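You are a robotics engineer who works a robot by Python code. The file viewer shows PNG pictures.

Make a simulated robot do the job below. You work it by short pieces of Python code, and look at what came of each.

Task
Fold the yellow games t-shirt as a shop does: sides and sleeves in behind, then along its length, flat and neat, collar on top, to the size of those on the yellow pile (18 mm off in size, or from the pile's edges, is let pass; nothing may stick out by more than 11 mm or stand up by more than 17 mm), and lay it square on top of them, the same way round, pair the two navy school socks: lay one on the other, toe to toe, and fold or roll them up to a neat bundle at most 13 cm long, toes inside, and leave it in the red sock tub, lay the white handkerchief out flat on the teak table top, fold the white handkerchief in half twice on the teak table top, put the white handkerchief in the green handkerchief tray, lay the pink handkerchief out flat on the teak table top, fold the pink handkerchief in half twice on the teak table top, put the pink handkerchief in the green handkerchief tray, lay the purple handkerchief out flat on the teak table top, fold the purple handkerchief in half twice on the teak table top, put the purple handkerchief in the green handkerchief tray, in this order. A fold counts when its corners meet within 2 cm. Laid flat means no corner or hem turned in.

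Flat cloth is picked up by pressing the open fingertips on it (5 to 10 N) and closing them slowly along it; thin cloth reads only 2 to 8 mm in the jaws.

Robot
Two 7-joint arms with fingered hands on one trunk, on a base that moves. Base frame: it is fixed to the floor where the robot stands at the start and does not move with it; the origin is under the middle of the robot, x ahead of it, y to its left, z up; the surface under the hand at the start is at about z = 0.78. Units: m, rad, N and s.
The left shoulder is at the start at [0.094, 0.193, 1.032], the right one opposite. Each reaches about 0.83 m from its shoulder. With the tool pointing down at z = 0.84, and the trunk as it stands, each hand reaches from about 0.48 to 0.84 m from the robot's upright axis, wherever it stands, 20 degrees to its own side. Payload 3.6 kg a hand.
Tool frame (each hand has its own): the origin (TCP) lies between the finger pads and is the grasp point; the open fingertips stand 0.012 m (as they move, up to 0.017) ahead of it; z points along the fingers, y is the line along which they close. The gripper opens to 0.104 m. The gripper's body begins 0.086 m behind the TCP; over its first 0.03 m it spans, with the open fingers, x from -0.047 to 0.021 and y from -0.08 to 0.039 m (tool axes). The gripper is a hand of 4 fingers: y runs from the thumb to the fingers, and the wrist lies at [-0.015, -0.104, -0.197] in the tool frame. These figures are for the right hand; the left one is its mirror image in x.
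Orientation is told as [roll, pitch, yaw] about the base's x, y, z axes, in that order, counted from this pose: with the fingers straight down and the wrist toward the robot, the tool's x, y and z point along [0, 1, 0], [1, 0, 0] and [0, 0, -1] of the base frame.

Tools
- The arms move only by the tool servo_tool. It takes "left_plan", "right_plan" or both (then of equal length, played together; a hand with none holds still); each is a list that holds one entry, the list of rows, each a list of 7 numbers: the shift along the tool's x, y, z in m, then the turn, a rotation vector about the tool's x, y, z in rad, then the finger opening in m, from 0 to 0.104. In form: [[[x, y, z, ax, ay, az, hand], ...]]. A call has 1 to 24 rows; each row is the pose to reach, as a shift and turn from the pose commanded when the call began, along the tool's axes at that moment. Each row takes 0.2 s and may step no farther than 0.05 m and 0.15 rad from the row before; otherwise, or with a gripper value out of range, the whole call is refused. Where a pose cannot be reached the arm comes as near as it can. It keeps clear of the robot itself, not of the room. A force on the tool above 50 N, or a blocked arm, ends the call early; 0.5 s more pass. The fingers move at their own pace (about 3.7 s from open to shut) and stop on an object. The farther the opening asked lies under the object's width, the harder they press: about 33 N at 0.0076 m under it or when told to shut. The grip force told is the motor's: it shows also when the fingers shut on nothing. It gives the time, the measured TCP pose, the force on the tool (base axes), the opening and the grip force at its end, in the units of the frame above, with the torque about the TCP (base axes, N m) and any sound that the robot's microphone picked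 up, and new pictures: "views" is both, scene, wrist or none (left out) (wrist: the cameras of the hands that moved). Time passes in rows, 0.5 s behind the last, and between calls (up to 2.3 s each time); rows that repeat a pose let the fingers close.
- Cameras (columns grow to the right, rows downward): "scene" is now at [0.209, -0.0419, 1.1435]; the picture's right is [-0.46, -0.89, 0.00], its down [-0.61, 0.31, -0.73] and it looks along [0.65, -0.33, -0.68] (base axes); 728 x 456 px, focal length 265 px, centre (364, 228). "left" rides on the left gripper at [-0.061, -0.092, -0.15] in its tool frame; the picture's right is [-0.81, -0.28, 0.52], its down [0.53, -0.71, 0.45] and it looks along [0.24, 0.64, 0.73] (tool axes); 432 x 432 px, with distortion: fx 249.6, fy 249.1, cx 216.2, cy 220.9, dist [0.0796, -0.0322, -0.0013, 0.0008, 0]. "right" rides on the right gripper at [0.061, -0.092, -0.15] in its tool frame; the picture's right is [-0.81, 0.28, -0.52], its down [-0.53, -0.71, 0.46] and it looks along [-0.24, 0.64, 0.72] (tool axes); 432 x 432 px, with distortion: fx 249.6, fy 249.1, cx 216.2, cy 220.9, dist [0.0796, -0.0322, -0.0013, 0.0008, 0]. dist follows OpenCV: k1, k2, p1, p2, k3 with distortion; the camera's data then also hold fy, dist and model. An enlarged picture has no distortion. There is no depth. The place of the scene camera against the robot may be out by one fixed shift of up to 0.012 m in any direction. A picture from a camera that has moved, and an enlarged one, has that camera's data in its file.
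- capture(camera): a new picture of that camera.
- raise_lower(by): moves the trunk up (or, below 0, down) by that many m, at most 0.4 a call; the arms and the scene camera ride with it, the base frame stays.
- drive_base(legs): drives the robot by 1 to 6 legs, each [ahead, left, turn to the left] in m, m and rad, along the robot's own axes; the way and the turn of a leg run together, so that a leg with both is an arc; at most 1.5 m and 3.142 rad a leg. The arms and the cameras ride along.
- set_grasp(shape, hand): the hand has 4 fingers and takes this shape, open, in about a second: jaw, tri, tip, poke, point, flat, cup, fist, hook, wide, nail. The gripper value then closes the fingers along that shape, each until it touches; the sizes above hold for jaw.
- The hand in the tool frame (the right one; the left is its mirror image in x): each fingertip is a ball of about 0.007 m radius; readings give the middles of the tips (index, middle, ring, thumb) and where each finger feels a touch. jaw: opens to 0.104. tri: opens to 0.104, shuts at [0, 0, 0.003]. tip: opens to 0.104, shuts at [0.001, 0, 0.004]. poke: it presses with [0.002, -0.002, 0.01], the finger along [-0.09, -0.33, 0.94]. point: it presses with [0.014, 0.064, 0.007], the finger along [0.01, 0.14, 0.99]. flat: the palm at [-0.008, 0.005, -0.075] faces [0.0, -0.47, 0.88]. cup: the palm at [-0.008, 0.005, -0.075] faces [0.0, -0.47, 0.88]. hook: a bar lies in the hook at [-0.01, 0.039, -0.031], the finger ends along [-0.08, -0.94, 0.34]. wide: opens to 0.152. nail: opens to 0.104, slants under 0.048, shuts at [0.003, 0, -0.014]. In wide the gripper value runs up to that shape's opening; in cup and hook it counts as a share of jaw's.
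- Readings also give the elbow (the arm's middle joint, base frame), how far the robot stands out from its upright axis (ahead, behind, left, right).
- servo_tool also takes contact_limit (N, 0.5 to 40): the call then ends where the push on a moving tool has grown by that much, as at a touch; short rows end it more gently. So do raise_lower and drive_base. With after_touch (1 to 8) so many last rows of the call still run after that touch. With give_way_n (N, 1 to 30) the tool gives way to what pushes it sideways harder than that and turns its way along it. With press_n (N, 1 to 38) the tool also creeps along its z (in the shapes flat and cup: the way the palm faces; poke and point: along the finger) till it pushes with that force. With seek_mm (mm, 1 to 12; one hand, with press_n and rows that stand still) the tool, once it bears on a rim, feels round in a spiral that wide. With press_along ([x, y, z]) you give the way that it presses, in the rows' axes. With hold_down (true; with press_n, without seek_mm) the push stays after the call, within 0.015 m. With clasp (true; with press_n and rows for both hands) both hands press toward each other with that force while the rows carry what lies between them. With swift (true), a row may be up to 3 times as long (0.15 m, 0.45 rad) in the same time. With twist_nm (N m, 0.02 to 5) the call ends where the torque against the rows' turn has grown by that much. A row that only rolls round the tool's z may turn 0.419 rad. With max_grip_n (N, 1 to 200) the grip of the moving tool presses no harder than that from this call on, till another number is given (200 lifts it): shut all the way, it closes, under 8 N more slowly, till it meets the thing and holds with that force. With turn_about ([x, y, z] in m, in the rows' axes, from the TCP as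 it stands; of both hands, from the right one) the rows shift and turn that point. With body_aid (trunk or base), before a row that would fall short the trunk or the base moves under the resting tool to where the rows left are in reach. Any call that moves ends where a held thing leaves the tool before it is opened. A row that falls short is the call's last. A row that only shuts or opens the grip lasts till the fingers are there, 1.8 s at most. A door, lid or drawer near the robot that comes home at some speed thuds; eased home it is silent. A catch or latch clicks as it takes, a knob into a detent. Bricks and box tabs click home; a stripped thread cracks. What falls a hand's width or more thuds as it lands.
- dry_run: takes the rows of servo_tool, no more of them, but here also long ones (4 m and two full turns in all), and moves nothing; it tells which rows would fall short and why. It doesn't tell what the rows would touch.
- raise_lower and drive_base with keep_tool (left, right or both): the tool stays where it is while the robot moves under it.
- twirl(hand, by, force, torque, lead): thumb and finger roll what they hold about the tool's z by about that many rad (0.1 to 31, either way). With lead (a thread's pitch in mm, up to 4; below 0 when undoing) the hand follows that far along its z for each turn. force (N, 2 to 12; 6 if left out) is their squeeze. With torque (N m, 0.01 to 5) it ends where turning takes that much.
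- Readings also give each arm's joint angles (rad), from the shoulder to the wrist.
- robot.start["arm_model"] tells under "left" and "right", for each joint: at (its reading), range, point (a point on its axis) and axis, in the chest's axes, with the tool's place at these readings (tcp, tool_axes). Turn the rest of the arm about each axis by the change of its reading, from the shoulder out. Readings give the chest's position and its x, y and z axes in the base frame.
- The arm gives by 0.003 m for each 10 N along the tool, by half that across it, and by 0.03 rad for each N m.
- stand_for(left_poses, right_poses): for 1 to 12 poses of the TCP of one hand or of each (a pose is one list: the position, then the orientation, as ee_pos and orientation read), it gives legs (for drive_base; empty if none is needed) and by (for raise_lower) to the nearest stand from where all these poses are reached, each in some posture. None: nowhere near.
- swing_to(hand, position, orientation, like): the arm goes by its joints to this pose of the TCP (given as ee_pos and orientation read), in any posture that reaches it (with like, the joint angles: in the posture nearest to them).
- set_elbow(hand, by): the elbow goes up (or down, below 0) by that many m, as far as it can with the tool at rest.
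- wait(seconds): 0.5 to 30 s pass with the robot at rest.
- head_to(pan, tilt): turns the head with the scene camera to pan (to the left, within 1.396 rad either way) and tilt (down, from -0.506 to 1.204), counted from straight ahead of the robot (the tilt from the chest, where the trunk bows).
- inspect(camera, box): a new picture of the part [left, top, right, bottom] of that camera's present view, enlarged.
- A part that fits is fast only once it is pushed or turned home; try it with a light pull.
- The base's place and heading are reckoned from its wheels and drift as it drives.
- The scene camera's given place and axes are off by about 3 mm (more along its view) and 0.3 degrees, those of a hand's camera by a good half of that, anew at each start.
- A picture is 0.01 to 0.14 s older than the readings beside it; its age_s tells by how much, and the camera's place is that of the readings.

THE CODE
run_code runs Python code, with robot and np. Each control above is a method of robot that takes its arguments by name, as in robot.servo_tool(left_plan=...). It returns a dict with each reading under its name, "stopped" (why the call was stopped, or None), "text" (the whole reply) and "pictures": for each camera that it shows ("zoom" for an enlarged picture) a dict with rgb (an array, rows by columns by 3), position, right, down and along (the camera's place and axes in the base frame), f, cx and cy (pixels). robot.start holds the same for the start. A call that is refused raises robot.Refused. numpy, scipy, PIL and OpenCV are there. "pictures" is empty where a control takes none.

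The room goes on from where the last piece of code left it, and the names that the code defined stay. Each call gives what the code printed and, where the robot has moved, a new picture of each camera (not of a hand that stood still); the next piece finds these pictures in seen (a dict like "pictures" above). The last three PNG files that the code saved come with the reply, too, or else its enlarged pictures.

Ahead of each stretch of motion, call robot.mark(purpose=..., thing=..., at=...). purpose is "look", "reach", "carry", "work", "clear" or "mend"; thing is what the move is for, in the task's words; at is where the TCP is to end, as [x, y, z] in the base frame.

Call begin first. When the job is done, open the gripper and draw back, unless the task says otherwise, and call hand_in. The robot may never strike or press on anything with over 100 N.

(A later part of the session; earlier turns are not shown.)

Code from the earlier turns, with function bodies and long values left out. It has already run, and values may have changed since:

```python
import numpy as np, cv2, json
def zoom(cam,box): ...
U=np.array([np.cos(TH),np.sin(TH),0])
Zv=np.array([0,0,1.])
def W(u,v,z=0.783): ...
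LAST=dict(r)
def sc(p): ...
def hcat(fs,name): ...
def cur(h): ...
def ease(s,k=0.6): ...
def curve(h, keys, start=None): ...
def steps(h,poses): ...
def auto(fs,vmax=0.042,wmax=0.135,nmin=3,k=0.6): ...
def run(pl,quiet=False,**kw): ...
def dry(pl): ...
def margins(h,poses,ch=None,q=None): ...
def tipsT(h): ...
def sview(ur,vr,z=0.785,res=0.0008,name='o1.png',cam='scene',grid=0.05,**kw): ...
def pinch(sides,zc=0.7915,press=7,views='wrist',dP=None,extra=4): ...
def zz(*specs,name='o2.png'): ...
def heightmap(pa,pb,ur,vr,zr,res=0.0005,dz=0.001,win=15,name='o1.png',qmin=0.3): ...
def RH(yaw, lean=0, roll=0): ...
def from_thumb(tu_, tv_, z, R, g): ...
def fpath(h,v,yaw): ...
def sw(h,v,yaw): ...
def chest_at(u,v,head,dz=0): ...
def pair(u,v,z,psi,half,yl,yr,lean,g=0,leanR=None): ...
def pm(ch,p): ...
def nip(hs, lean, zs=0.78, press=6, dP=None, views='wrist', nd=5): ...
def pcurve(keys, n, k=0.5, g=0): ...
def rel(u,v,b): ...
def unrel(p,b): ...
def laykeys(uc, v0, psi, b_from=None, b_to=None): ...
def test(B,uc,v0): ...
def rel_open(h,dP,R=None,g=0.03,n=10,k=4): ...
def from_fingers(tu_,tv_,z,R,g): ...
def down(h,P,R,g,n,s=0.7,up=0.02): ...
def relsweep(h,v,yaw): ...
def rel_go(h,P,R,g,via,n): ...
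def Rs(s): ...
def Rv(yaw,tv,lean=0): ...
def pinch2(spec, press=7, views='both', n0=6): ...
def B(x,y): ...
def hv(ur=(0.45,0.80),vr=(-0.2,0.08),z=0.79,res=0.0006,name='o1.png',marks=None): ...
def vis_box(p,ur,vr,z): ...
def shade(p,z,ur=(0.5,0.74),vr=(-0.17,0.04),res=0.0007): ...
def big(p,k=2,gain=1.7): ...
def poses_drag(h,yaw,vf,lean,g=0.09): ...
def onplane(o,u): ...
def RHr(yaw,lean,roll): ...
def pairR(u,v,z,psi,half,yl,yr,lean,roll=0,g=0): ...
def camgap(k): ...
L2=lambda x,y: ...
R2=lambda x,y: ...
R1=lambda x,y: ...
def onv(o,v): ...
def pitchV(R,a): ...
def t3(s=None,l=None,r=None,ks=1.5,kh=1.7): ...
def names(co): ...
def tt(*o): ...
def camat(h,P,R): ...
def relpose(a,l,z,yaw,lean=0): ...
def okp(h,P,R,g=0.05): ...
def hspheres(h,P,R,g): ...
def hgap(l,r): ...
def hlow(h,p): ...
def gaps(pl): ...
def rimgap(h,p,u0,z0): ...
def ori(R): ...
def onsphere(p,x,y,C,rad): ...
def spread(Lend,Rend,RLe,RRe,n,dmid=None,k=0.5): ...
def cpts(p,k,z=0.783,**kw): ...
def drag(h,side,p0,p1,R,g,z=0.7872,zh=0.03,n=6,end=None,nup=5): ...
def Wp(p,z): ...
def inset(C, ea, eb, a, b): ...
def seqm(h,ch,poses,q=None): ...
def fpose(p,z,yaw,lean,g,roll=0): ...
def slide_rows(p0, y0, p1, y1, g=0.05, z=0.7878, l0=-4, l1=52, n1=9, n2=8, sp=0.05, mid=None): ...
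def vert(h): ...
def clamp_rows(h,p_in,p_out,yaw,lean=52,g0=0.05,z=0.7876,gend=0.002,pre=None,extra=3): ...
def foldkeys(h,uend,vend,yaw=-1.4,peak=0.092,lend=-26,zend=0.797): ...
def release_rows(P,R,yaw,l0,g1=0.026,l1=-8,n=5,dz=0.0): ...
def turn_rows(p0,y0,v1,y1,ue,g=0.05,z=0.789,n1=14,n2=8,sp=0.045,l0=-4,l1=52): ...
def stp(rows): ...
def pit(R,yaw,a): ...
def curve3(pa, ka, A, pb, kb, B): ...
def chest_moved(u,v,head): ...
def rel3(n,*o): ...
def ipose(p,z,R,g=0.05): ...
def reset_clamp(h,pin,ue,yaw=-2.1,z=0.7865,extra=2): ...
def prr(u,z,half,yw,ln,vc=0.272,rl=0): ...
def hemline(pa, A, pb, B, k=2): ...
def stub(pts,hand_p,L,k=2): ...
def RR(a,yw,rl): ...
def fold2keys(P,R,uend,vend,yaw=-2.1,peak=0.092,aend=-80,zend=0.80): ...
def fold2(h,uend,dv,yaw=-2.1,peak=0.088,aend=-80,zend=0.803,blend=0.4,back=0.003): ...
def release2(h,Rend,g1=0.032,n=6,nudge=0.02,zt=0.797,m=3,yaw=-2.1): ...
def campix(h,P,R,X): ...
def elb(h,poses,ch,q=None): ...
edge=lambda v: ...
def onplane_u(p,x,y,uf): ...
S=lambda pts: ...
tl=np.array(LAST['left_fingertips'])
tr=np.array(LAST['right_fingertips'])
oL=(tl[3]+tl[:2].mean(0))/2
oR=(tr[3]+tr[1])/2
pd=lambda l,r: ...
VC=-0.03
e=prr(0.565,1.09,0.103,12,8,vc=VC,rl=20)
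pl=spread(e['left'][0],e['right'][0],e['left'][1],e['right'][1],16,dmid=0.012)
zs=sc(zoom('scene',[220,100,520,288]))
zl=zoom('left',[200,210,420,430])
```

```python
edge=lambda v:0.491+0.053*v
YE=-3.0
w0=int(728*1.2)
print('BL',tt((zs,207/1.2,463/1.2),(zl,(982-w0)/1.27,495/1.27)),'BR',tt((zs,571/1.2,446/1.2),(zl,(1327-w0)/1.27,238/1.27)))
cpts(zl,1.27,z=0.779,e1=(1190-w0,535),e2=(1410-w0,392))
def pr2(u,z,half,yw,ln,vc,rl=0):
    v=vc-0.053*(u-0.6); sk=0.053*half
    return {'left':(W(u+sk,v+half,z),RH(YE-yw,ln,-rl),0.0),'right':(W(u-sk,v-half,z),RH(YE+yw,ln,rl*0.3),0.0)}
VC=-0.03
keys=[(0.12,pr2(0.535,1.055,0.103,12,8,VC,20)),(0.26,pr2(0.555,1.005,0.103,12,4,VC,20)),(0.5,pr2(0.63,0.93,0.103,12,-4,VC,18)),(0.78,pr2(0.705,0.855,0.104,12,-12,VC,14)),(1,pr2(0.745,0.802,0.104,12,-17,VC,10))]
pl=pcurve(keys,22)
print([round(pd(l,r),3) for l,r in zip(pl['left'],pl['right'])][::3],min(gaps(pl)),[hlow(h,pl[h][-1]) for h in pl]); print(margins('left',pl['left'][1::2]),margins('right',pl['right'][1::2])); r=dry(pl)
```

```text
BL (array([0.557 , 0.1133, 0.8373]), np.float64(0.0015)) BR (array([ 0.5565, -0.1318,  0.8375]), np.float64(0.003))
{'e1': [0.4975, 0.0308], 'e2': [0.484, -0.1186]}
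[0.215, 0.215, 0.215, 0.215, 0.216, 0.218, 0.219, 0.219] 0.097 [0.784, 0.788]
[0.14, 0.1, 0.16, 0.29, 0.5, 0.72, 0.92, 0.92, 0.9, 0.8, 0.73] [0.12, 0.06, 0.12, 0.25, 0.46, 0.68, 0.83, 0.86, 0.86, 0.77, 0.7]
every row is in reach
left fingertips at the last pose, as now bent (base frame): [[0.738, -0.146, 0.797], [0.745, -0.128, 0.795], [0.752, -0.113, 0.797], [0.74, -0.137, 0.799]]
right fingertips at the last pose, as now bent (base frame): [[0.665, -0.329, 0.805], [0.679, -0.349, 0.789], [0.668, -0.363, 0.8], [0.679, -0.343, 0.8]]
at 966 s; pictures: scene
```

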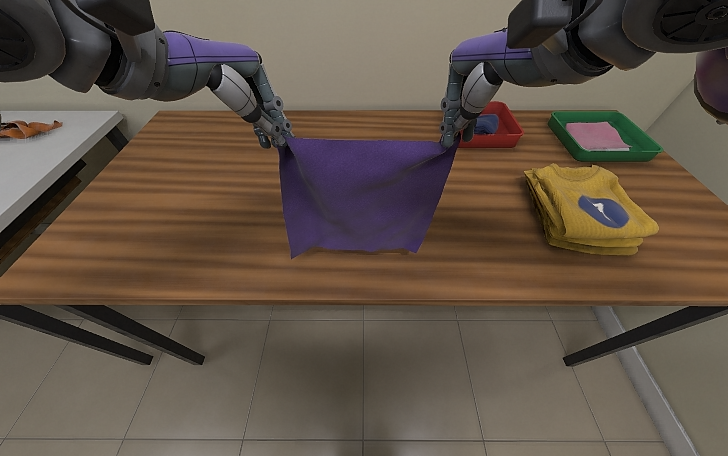

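```python
keys=[(0.11,pr2(0.533,1.055,0.103,12,8,VC,20)),(0.24,pr2(0.556,1.005,0.103,12,4,VC,20)),(0.49,pr2(0.637,0.93,0.103,12,-4,VC,18)),(0.78,pr2(0.72,0.853,0.104,12,-11,VC,14)),(1,pr2(0.768,0.802,0.104,12,-15,VC,10))]
FL={h:curve(h,[(s,p[h][0],p[h][1],0.0) for s,p in keys]) for h in('left','right')}
pl={h:[FL[h](0.56*ease((i+1)/13,0.4)) for i in range(13)] for h in FL}
pl2={h:[FL[h](0.56+0.44*ease((i+1)/9,0.5)) for i in range(9)] for h in FL}
print(margins('left',pl['left'][1::2]+pl2['left'][::2]),margins('right',pl['right'][1::2]+pl2['right'][::2])); r=dry({h:pl[h]+pl2[h] for h in pl})
if r['text'].startswith('every'):
    robot.mark(purpose='work',thing='purple handkerchief',at=[float(x) for x in pl2['right'][-1][0]])
    r=run(pl)
    zs=sview((0.46,0.80),(-0.22,0.16),z=0.783,res=0.0005,grid=0.02)
```

```text
[0.12, 0.11, 0.22, 0.39, 0.58, 0.72, 0.84, 0.94, 0.92, 0.77, 0.61] [0.09, 0.07, 0.18, 0.35, 0.53, 0.68, 0.8, 0.85, 0.88, 0.74, 0.63]
every row is in reach
left fingertips at the last pose, as now bent (base frame): [[0.76, -0.153, 0.797], [0.767, -0.136, 0.795], [0.774, -0.121, 0.796], [0.762, -0.144, 0.799]]
right fingertips at the last pose, as now bent (base frame): [[0.687, -0.336, 0.805], [0.701, -0.357, 0.789], [0.69, -0.37, 0.8], [0.7, -0.35, 0.8]]
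t 969.1 stopped None
  left T [0.6631 0.0697 0.9104] ori [-17.    5.5 -15.1] F [-0.2, -0.1, 0.1] open 0.0 grip 33.2 q [1.62, 0.801, -1.194, 1.742, 1.134, -1.079, 0.794]
  right T [ 0.6523 -0.1364  0.9096] ori [5.1 6.1 9. ] F [-0.7, -0.5, -0.4] open 0.0 grip 33.0 q [1.742, 0.723, -1.335, 1.775, 0.991, -1.22, 0.901]
  > left joints allow a turn about the tool's z of: [1.92, -2.443]
  > right joints allow a turn about the tool's z of: [2.443, -2.094]
  err left [-0.0007 -0.0004 -0.0001] 0.004
  err right [-0.0005 -0.0001 -0.0009] 0.007
at 969 s; pictures: scene, right, left, o1.png
```

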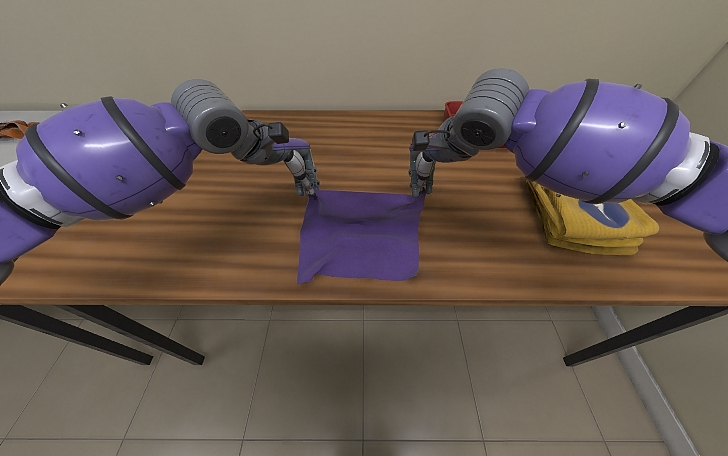

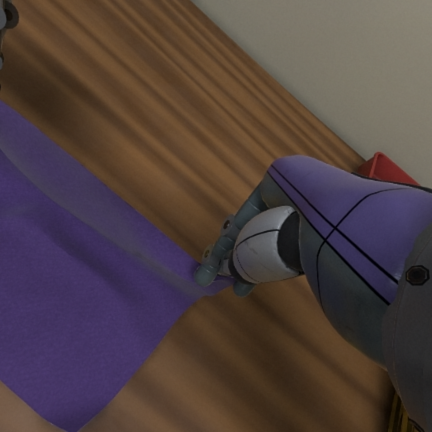

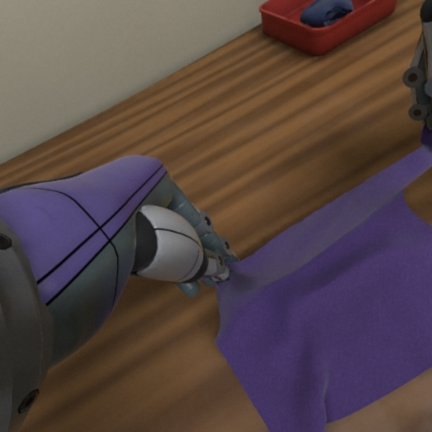

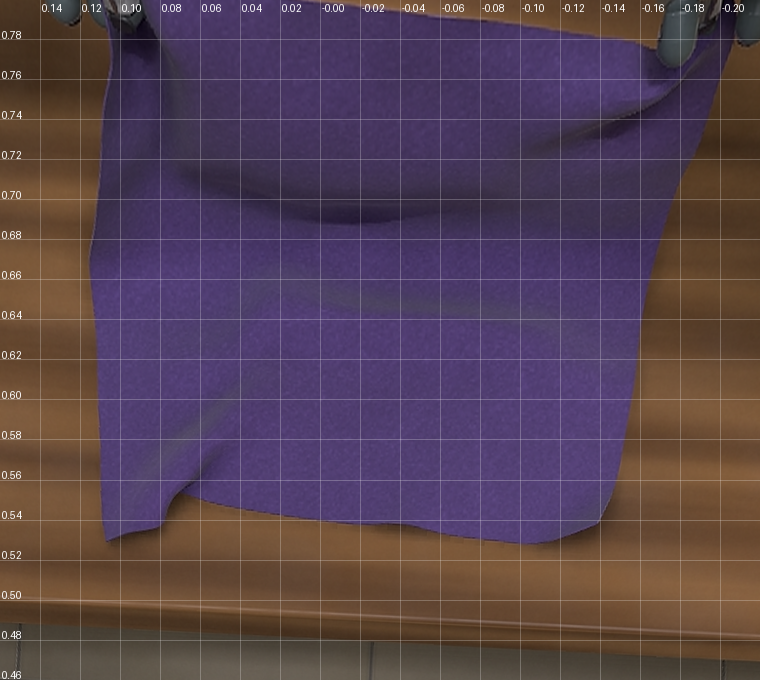

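```python
za=sc(zoom('scene',[380,245,444,285])); big(za,1.1,2.0).save('t1.png')
zb=sc(zoom('scene',[280,250,344,290])); big(zb,1.1,2.0).save('t0.png'); hcat(['t0.png','t1.png'],'a.png')
zr=zoom('right',[20,332,120,432]); big(zr,1.6,2.2).save('b.png')
```

```text
at 969 s; pictures: a.png, b.png
```

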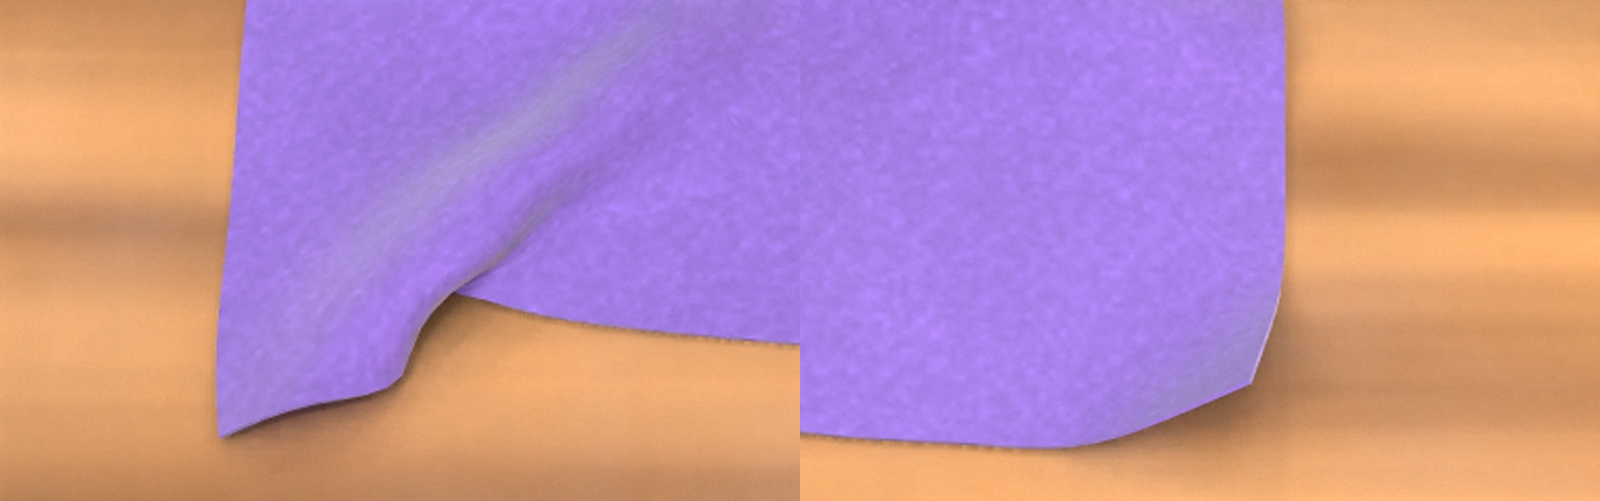

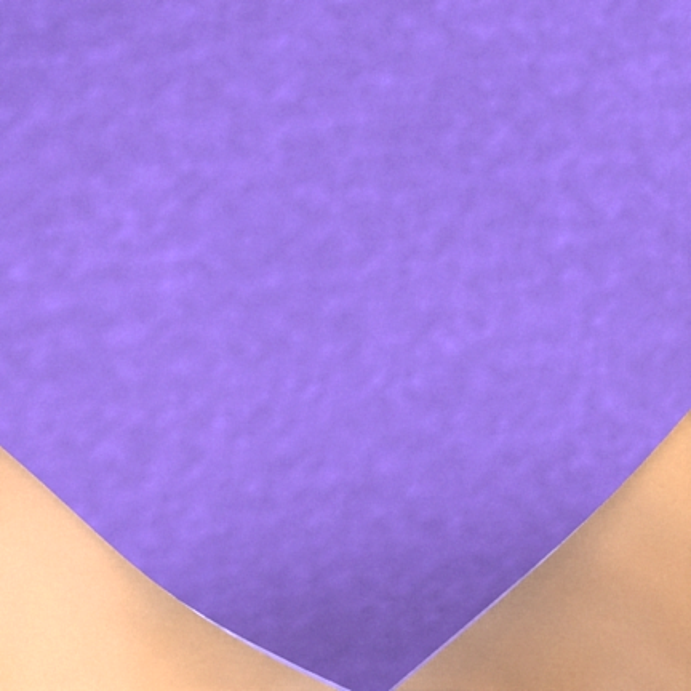

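```python
keys=[(0.3,pr2(0.712,0.885,0.103,12,-8,VC,16)),(0.65,pr2(0.76,0.843,0.104,12,-11,VC,13)),(1,pr2(0.786,0.802,0.104,12,-13,VC,10))]
pl=pcurve(keys,9)
print(margins('left',pl['left'][::2]),margins('right',pl['right'][::2])); r=dry(pl)
if r['text'].startswith('every'):
    r=run(pl); print(np.round(tipsT('left'),4)); print(np.round(tipsT('right'),4))
    zl=zoom('left',[140,180,320,360]); zr=zoom('right',[112,180,292,360])
    big(zl,1.7,1.9).save('t0.png'); big(zr,1.7,2.1).save('t1.png'); hcat(['t0.png','t1.png'],'h.png')
    zs=sview((0.48,0.86),(-0.22,0.16),z=0.783,res=0.0005,grid=0.02)
```

```text
[0.85, 0.94, 0.86, 0.69, 0.4] [0.8, 0.85, 0.83, 0.67, 0.51]
every row is in reach
left fingertips at the last pose, as now bent (base frame): [[0.778, -0.159, 0.797], [0.785, -0.141, 0.794], [0.792, -0.126, 0.796], [0.78, -0.149, 0.799]]
right fingertips at the last pose, as now bent (base frame): [[0.705, -0.342, 0.806], [0.72, -0.363, 0.791], [0.708, -0.376, 0.801], [0.719, -0.356, 0.802]]
t 971.6 stopped None
  left T [0.7905 0.065  0.8022] ori [-10.2  13.1 -15.1] F [-0.2, -0.3, 0.5] open 0.0 grip 33.6 q [1.709, 0.15, -1.211, 0.422, 1.312, -0.96, 0.045]
  right T [ 0.7802 -0.1434  0.8031] ori [ 3.3 13.   9. ] F [-0.7, -0.5, -0.2] open 0.0 grip 33.2 q [1.721, 0.157, -1.316, 0.538, 1.204, -0.969, 0.201]
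  > left joints allow a turn about the tool's z of: [0.0, -0.524]
  > right joints allow a turn about the tool's z of: [0.524, -0.175]
  err left [-0.001   0.0008  0.0002] 0.004
  err right [-0.0003  0.0005  0.0011] 0.006
[[0.792  0.0567 0.7972]
 [0.794  0.0754 0.7955]
 [0.7964 0.092  0.7953]
 [0.7918 0.0664 0.7993]]
[[ 0.7714 -0.1406  0.8064]
 [ 0.7909 -0.1552  0.7907]
 [ 0.7835 -0.1711  0.8022]
 [ 0.7878 -0.1496  0.8023]]
at 972 s; pictures: scene, right, left, h.png, o1.png
```

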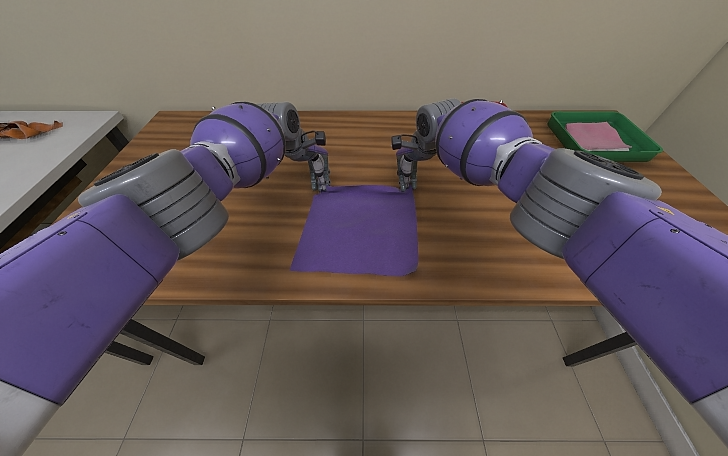

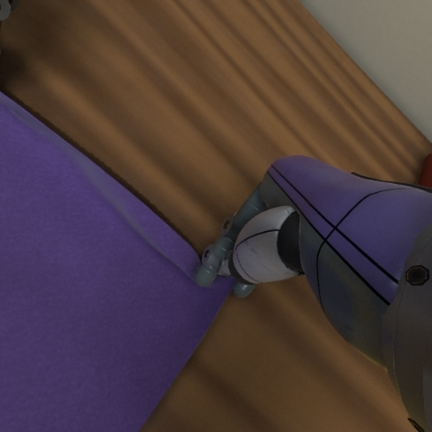

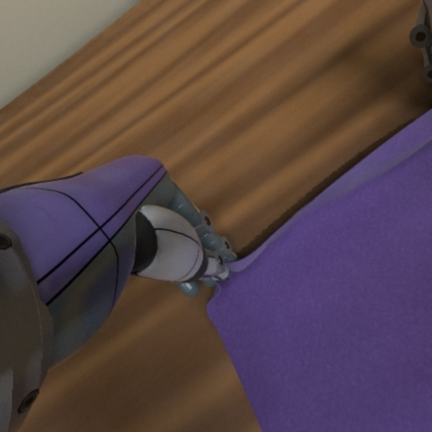

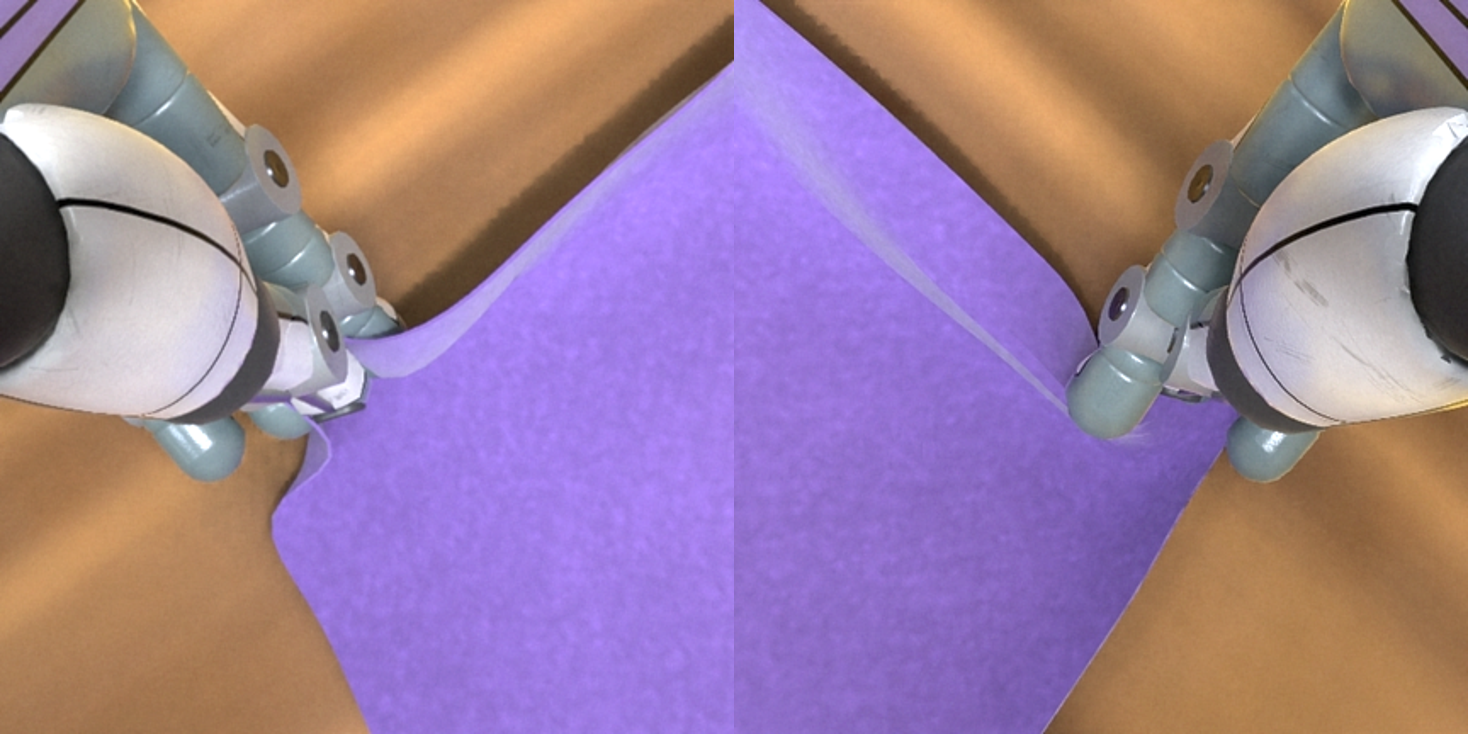

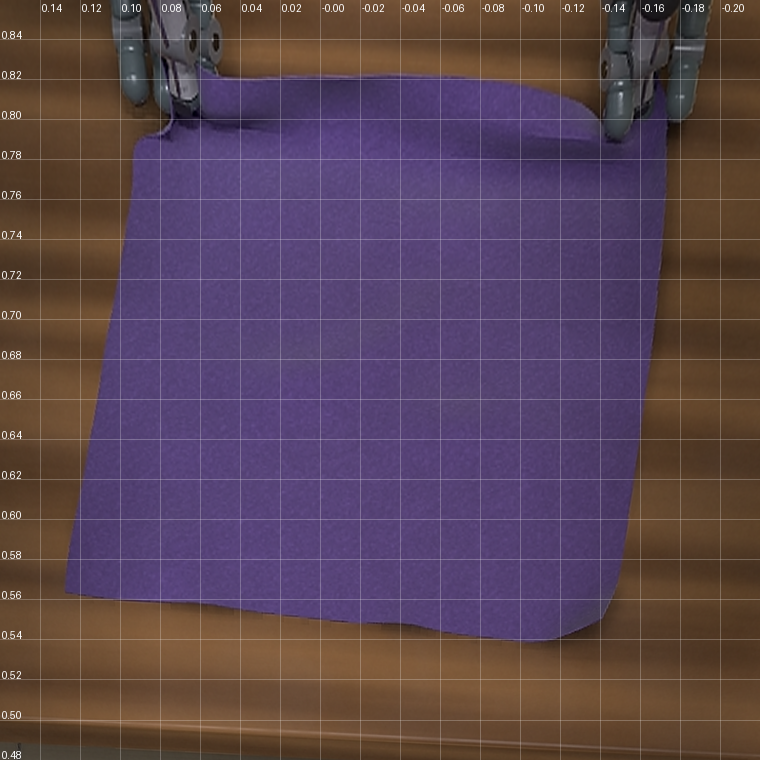

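```python
pl={'right':release2('right',RH(9,6,3),g1=0.032,n=6,nudge=0.024,zt=0.794,m=4,yaw=-25),'left':release2('left',RH(-15,6,-6),g1=0.032,n=6,nudge=0.024,zt=0.794,m=4,yaw=28)}
print([hlow('right',p) for p in pl['right']],[hlow('left',p) for p in pl['left']]); r=dry(pl)
if r['text'].startswith('every'):
    robot.mark(purpose='clear',thing='purple handkerchief',at=[float(x) for x in pl['right'][-1][0]])
    r=run(pl); print(np.round(tipsT('left'),4)); print(np.round(tipsT('right'),4))
    zl=zoom('left',[130,200,330,400]); zr=zoom('right',[102,200,302,400])
    big(zl,1.7,1.9).save('t0.png'); big(zr,1.7,2.1).save('t1.png'); hcat(['t0.png','t1.png'],'h.png')
    zs=sview((0.48,0.86),(-0.22,0.16),z=0.783,res=0.0005,grid=0.02)
```

```text
[0.789, 0.79, 0.792, 0.794, 0.794, 0.794, 0.792, 0.79, 0.788, 0.786] [0.785, 0.787, 0.789, 0.791, 0.793, 0.793, 0.792, 0.79, 0.788, 0.786]
every row is in reach
left fingertips at the last pose, as now bent (base frame): [[0.815, -0.162, 0.795], [0.823, -0.144, 0.793], [0.83, -0.129, 0.796], [0.818, -0.153, 0.797]]
right fingertips at the last pose, as now bent (base frame): [[0.737, -0.36, 0.8], [0.756, -0.381, 0.791], [0.741, -0.393, 0.798], [0.752, -0.374, 0.801]]
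t 974.3 stopped None
  left T [0.8259 0.0718 0.7991] ori [ -5.8  -5.9 -15.1] F [-0.2, -0.1, 0.6] open 0.0328 grip 0.1 q [1.62, 0.34, -1.311, 0.787, 1.091, -0.609, 0.311]
  right T [ 0.8167 -0.1517  0.7997] ori [ 2.9 -6.3  8.8] F [-1.0, -0.5, -0.2] open 0.0307 grip 0.1 q [1.646, 0.323, -1.391, 0.817, 0.97, -0.618, 0.483]
  > left joints allow a turn about the tool's z of: [0.0, -1.047]
  > right joints allow a turn about the tool's z of: [0.873, 0.0]
  err right [ 0.     -0.0005 -0.0002] 0.007
  err left [-0.0001 -0.0004 -0.0008] 0.004
[[0.8469 0.0598 0.7989]
 [0.8509 0.0755 0.797 ]
 [0.8569 0.0921 0.799 ]
 [0.8028 0.0773 0.7933]]
[[ 0.8382 -0.1423  0.7985]
 [ 0.8417 -0.1585  0.7978]
 [ 0.8438 -0.1755  0.801 ]
 [ 0.794  -0.1545  0.7941]]
at 974 s; pictures: scene, right, left, h.png, o1.png
```

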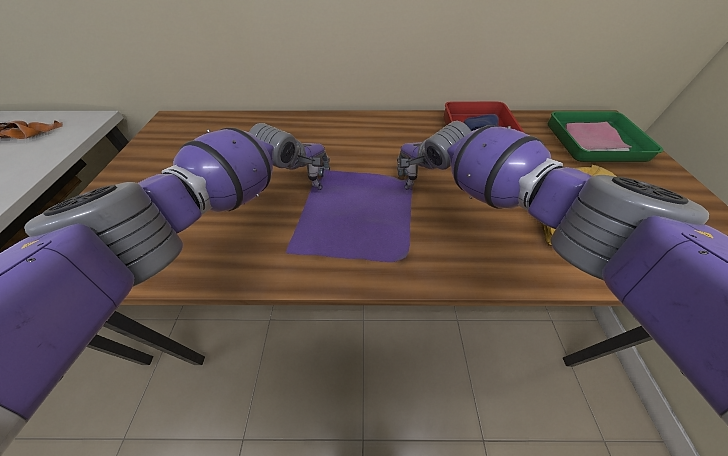

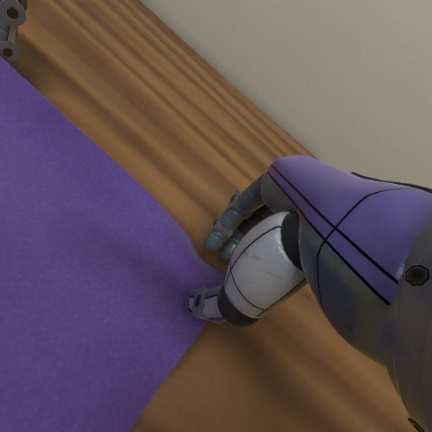

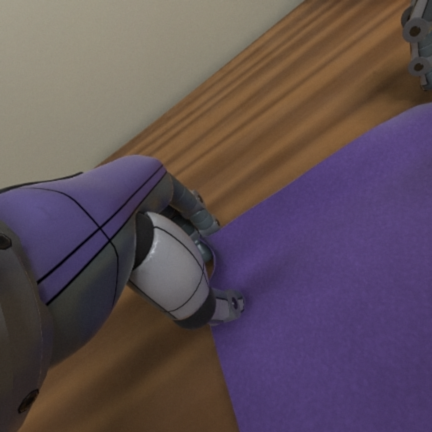

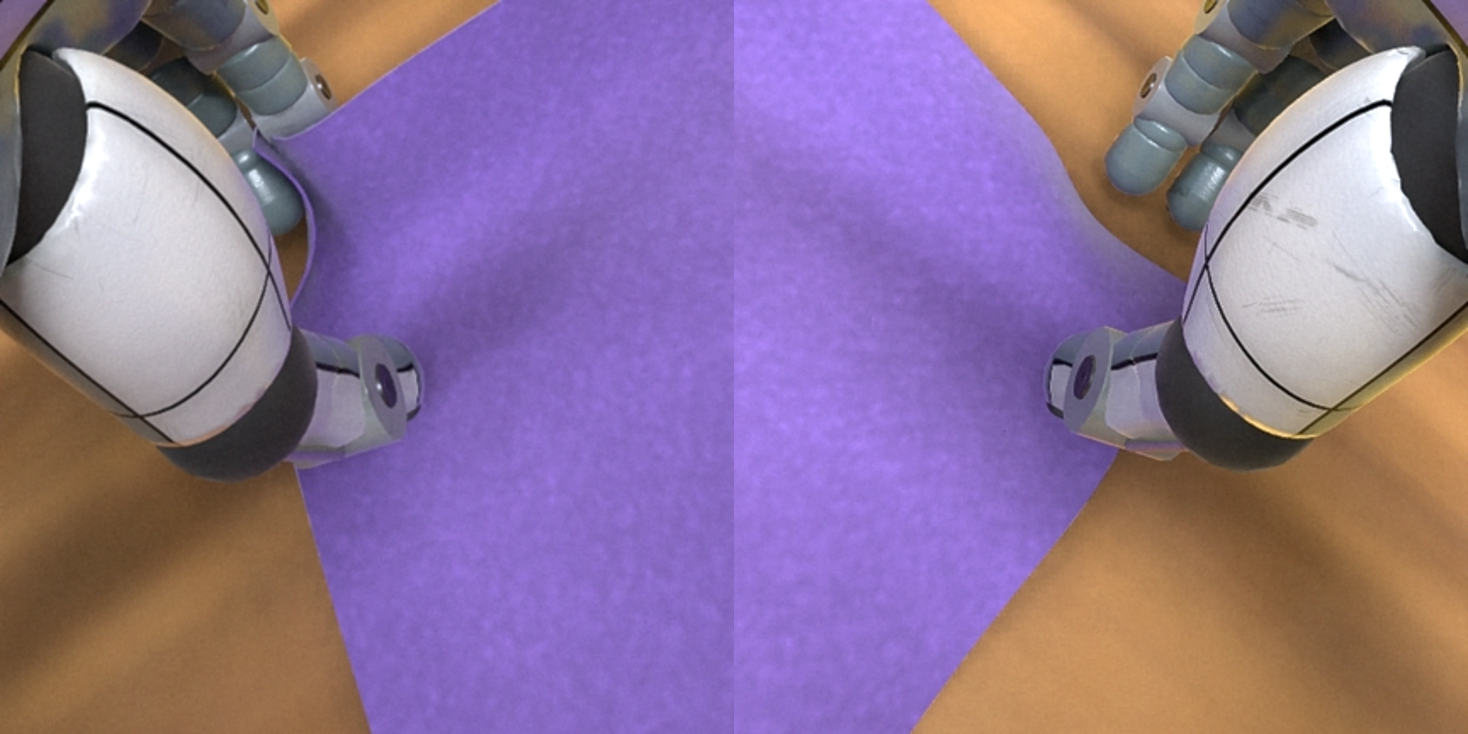

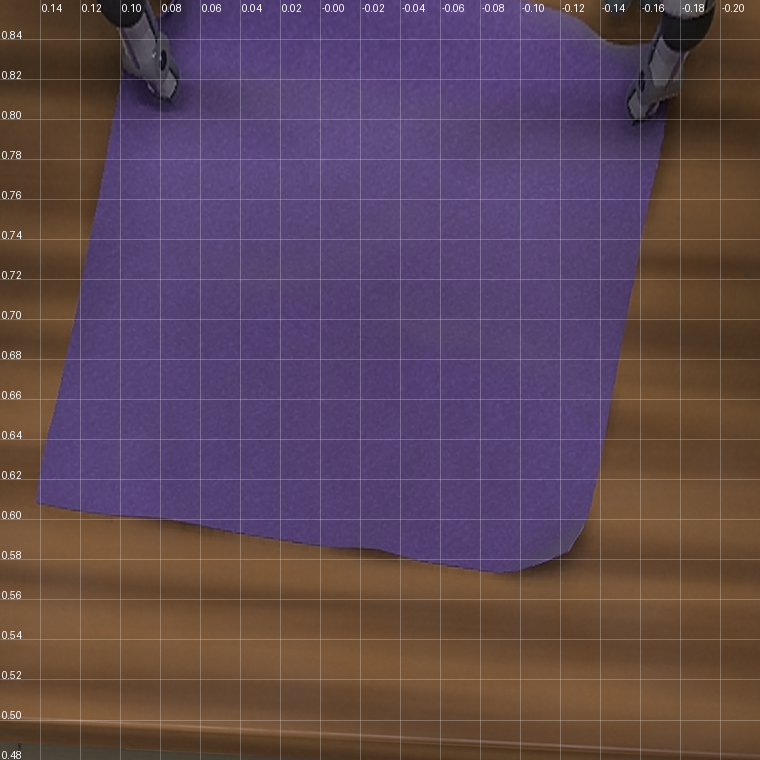

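```python
zl=zoom('left',[170,205,250,285]); big(zl,1.8,2.2).save('t0.png')
zr=zoom('right',[0,0,80,80]); big(zr,1.8,2.2).save('t1.png'); hcat(['t0.png','t1.png'],'h.png')
za=sc(zoom('scene',[296,150,360,196])); big(za,1.5,2.0).save('a.png')
```

```text
at 974 s; pictures: h.png, a.png
```

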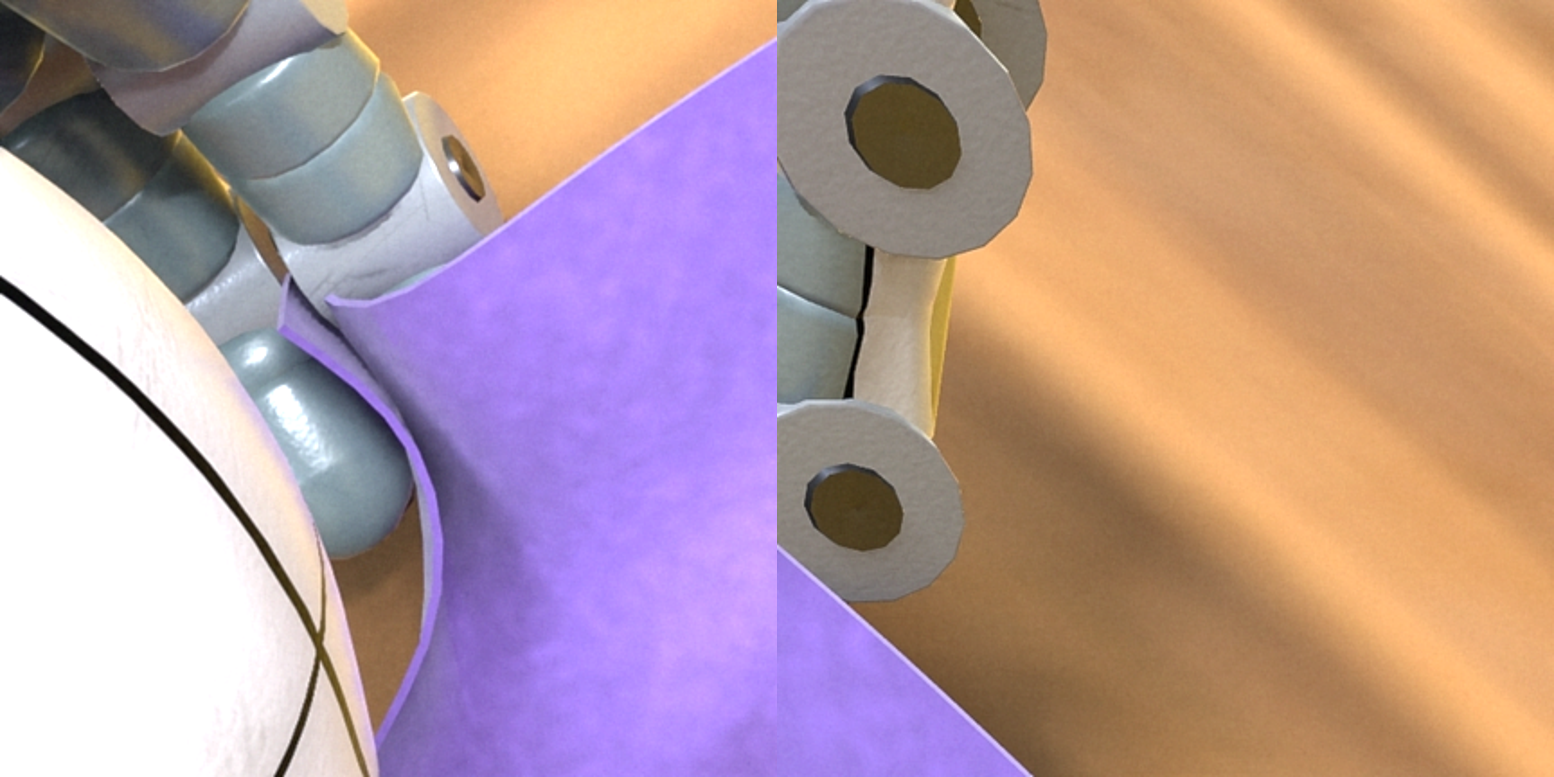

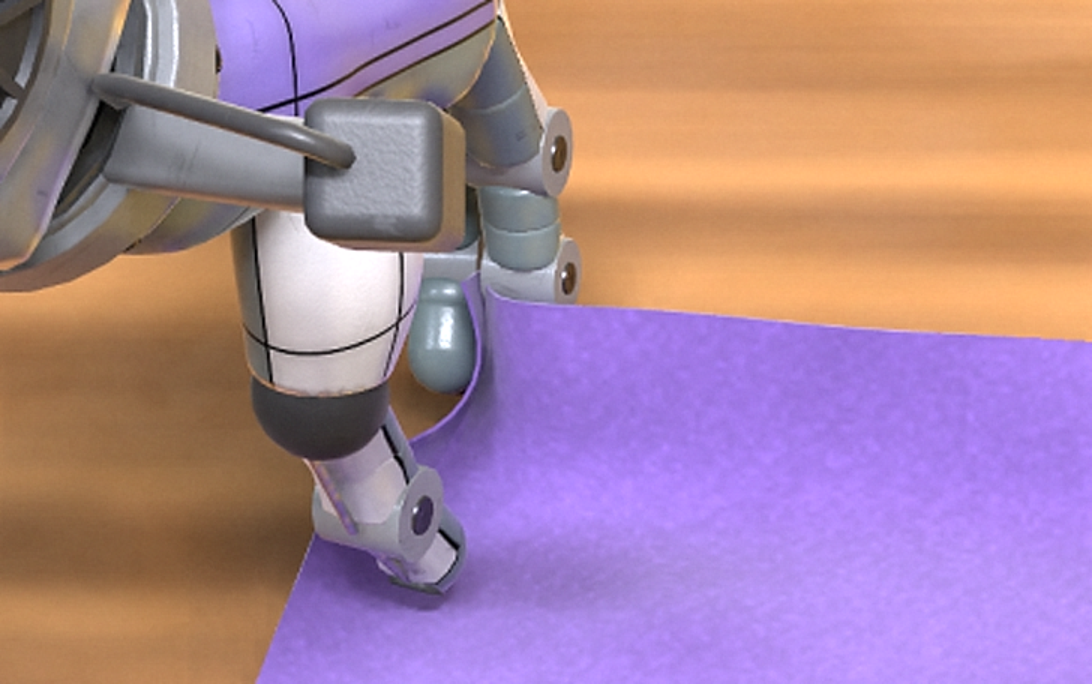

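```python
tL=np.array([0.8028,0.0773]); L_=[]
for z,g,ln in((0.7905,0.033,7),(0.7868,0.033,8),(0.7865,0.038,9),(0.7865,0.044,10),(0.7865,0.05,11),(0.7865,0.056,12),(0.7865,0.062,13),(0.7865,0.066,13)):
    R=RH(-15,ln,-3); L_.append((from_thumb(*tL,z,R,g),R,g))
tR=np.array([0.794,-0.1545]); R_=[]
for i in range(8):
    k=ease((i+1)/8,0.4); R=RH(9,6+8*k,3-3*k); g=0.032+0.01*k; R_.append((from_thumb(*(tR+k*np.array([0.034,-0.012])),0.794-0.002*k,R,g),R,g))
pl={'left':L_,'right':R_}; print(margins('left',L_),margins('right',R_)); r=dry(pl)
if r['text'].startswith('every'):
    robot.mark(purpose='mend',thing='purple handkerchief',at=[float(x) for x in L_[-1][0]])
    r=run(pl); print(np.round(tipsT('left'),4)); print(np.round(tipsT('right'),4))
    zl=zoom('left',[130,190,330,390]); zr=zoom('right',[102,190,302,390])
    big(zl,1.7,1.9).save('t0.png'); big(zr,1.7,2.1).save('t1.png'); hcat(['t0.png','t1.png'],'h.png')
    zs=sview((0.54,0.92),(-0.22,0.16),z=0.783,res=0.0005,grid=0.02)
```

```text
[0.75, 0.75, 0.75, 0.74, 0.74, 0.73, 0.73, 0.72] [0.71, 0.7, 0.68, 0.67, 0.65, 0.62, 0.59, 0.56]
every row is in reach
left fingertips at the last pose, as now bent (base frame): [[0.844, -0.178, 0.801], [0.853, -0.163, 0.801], [0.862, -0.148, 0.803], [0.808, -0.149, 0.791]]
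right fingertips at the last pose, as now bent (base frame): [[0.803, -0.383, 0.804], [0.801, -0.4, 0.804], [0.798, -0.416, 0.808], [0.756, -0.384, 0.793]]
t 976.3 stopped None
  left T [0.8402 0.0676 0.8014] ori [ -3.  -12.9 -14.8] F [1.0, -0.6, 4.6] open 0.0691 grip 0.1 q [1.595, 0.342, -1.326, 0.826, 0.866, -0.501, 0.492]
  right T [ 0.8541 -0.1623  0.802 ] ori [  0.1 -13.8   8.9] F [-0.9, -0.5, -0.4] open 0.0409 grip 0.1 q [1.644, 0.222, -1.374, 0.585, 0.955, -0.433, 0.387]
  > left joints allow a turn about the tool's z of: [0.0, -1.047]
  > right joints allow a turn about the tool's z of: [0.0, 0.0]
  err left [0.0004 0.     0.0025] 0.004
  err right [ 0.0001  0.0001 -0.0002] 0.004
[[0.8779 0.052  0.8075]
 [0.8819 0.0679 0.806 ]
 [0.8854 0.0842 0.8088]
 [0.7985 0.0786 0.7888]]
[[ 0.8804 -0.1517  0.8054]
 [ 0.8839 -0.1689  0.8044]
 [ 0.8855 -0.1853  0.808 ]
 [ 0.8268 -0.1664  0.7912]]
at 976 s; pictures: scene, right, left, h.png, o1.png
```

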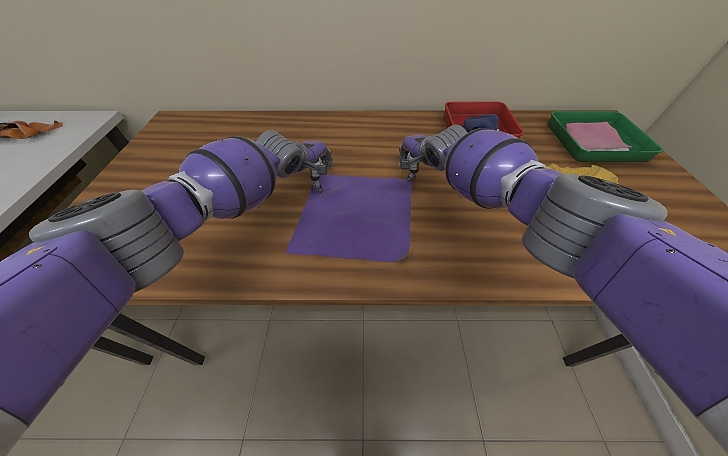

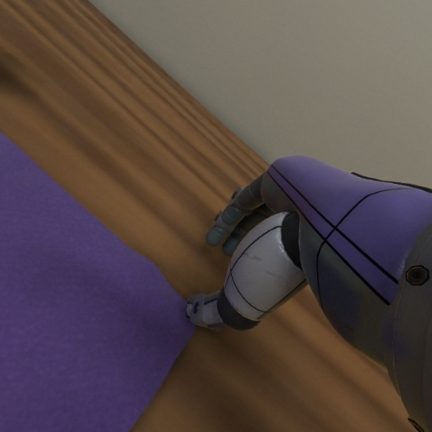

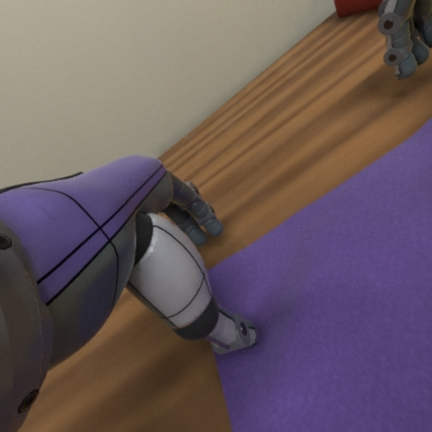

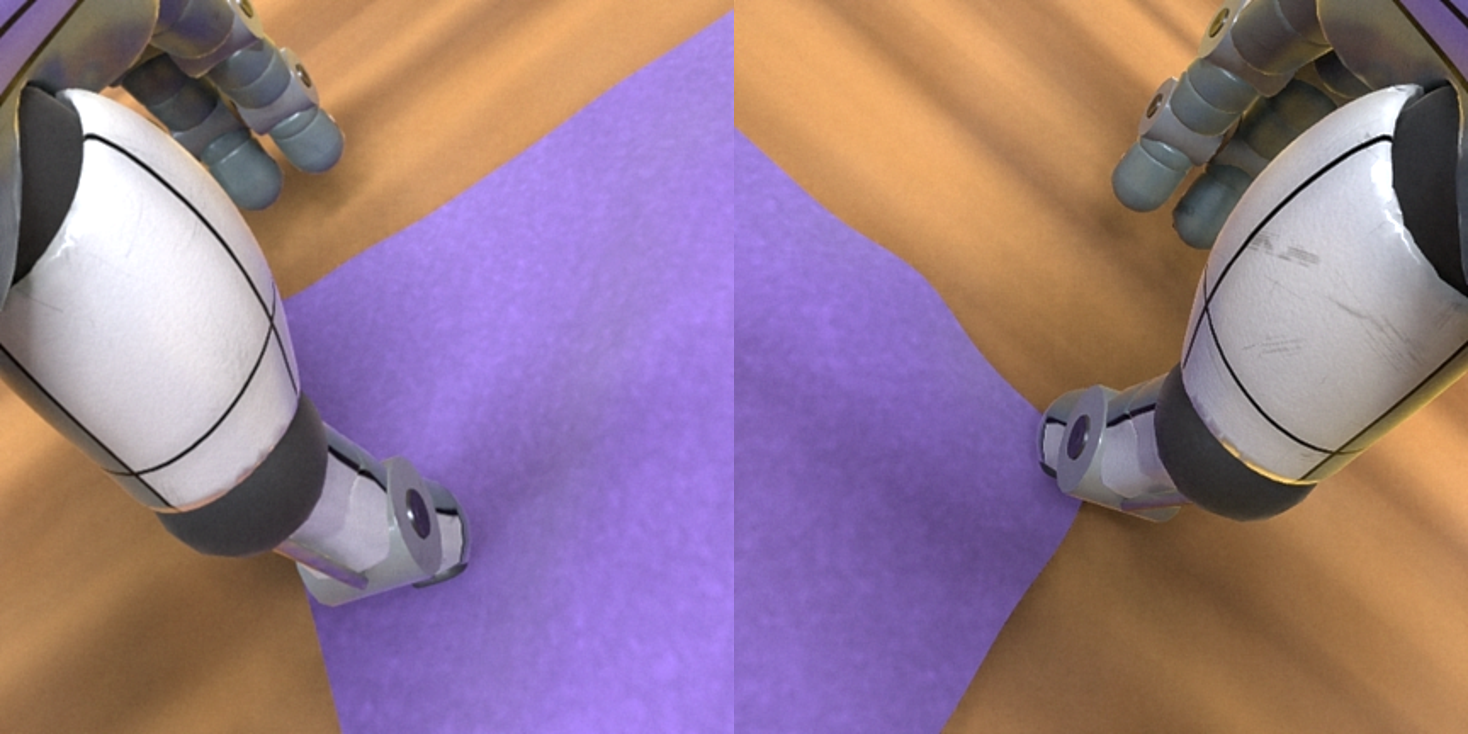

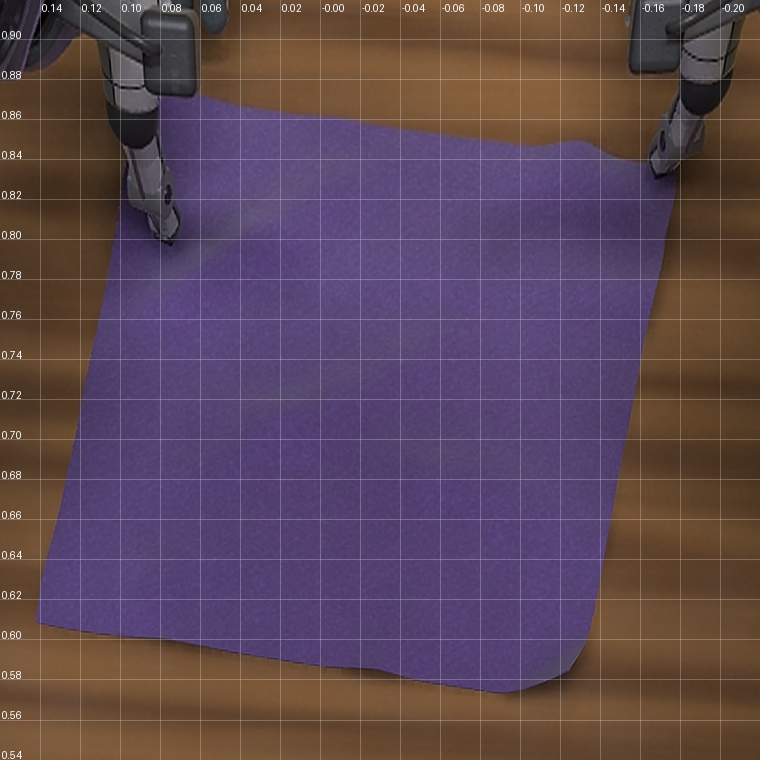

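```python
PL,RL_=cur('left'); PR,RR_=cur('right')
fl=curve('left',[(0.22,PL+Zv*0.035-U*0.005,RL_,0.062),(0.6,W(0.72,0.125,0.87),RH(-12,3),0.055),(1,*fpose((0.645,0.125),0.84,-9,-4,0.05))])
fr=curve('right',[(0.22,PR+Zv*0.035-U*0.005,RR_,0.044),(0.6,W(0.72,-0.15,0.87),RH(12,3),0.05),(1,*fpose((0.65,-0.10),0.84,18,-4,0.05))])
pl=auto({'left':fl,'right':fr}); print(len(pl['left']),min(gaps(pl))); r=dry(pl)
if r['text'].startswith('every'):
    robot.mark(purpose='reach',thing='purple handkerchief',at=[float(x) for x in pl['right'][-1][0]])
    r=run(pl)
    hv((0.54,0.92),(-0.22,0.18),z=0.783,res=0.0008)
    za=sc(zoom('scene',[370,225,434,275])); big(za,1.2,2.0).save('t1.png')
    zr=zoom('right',[120,230,260,370]); big(zr,1.3,2.1).save('t0.png'); hcat(['t0.png','t1.png'],'a.png')
```

```text
15 0.115
every row is in reach
left fingertips at the last pose, as now bent (base frame): [[0.66, -0.062, 0.838], [0.667, -0.046, 0.838], [0.674, -0.031, 0.842], [0.585, -0.021, 0.845]]
right fingertips at the last pose, as now bent (base frame): [[0.594, -0.266, 0.839], [0.595, -0.283, 0.84], [0.596, -0.3, 0.844], [0.538, -0.274, 0.844]]
t 979.8 stopped None
  left T [0.6134 0.1305 0.8443] ori [ 0.   3.8 -9.1] F [0.0, -0.1, 0.5] open 0.0508 grip 0.1 q [1.536, 0.927, -1.354, 1.993, 0.716, -1.183, 1.044]
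  right T [ 0.6197 -0.1101  0.8451] ori [-0.3  4.1 18. ] F [-0.9, -0.6, -0.3] open 0.0491 grip 0.0 q [1.642, 0.695, -1.45, 1.855, 0.785, -1.134, 0.901]
  > left joints allow a turn about the tool's z of: [3.491, -2.269]
  > right joints allow a turn about the tool's z of: [2.618, -2.443]
  err left [-0.0003  0.0005 -0.0014] 0.004
  err right [-0.0001 -0.0003 -0.0006] 0.005
at 980 s; pictures: scene, right, left, o1.png, a.png
```

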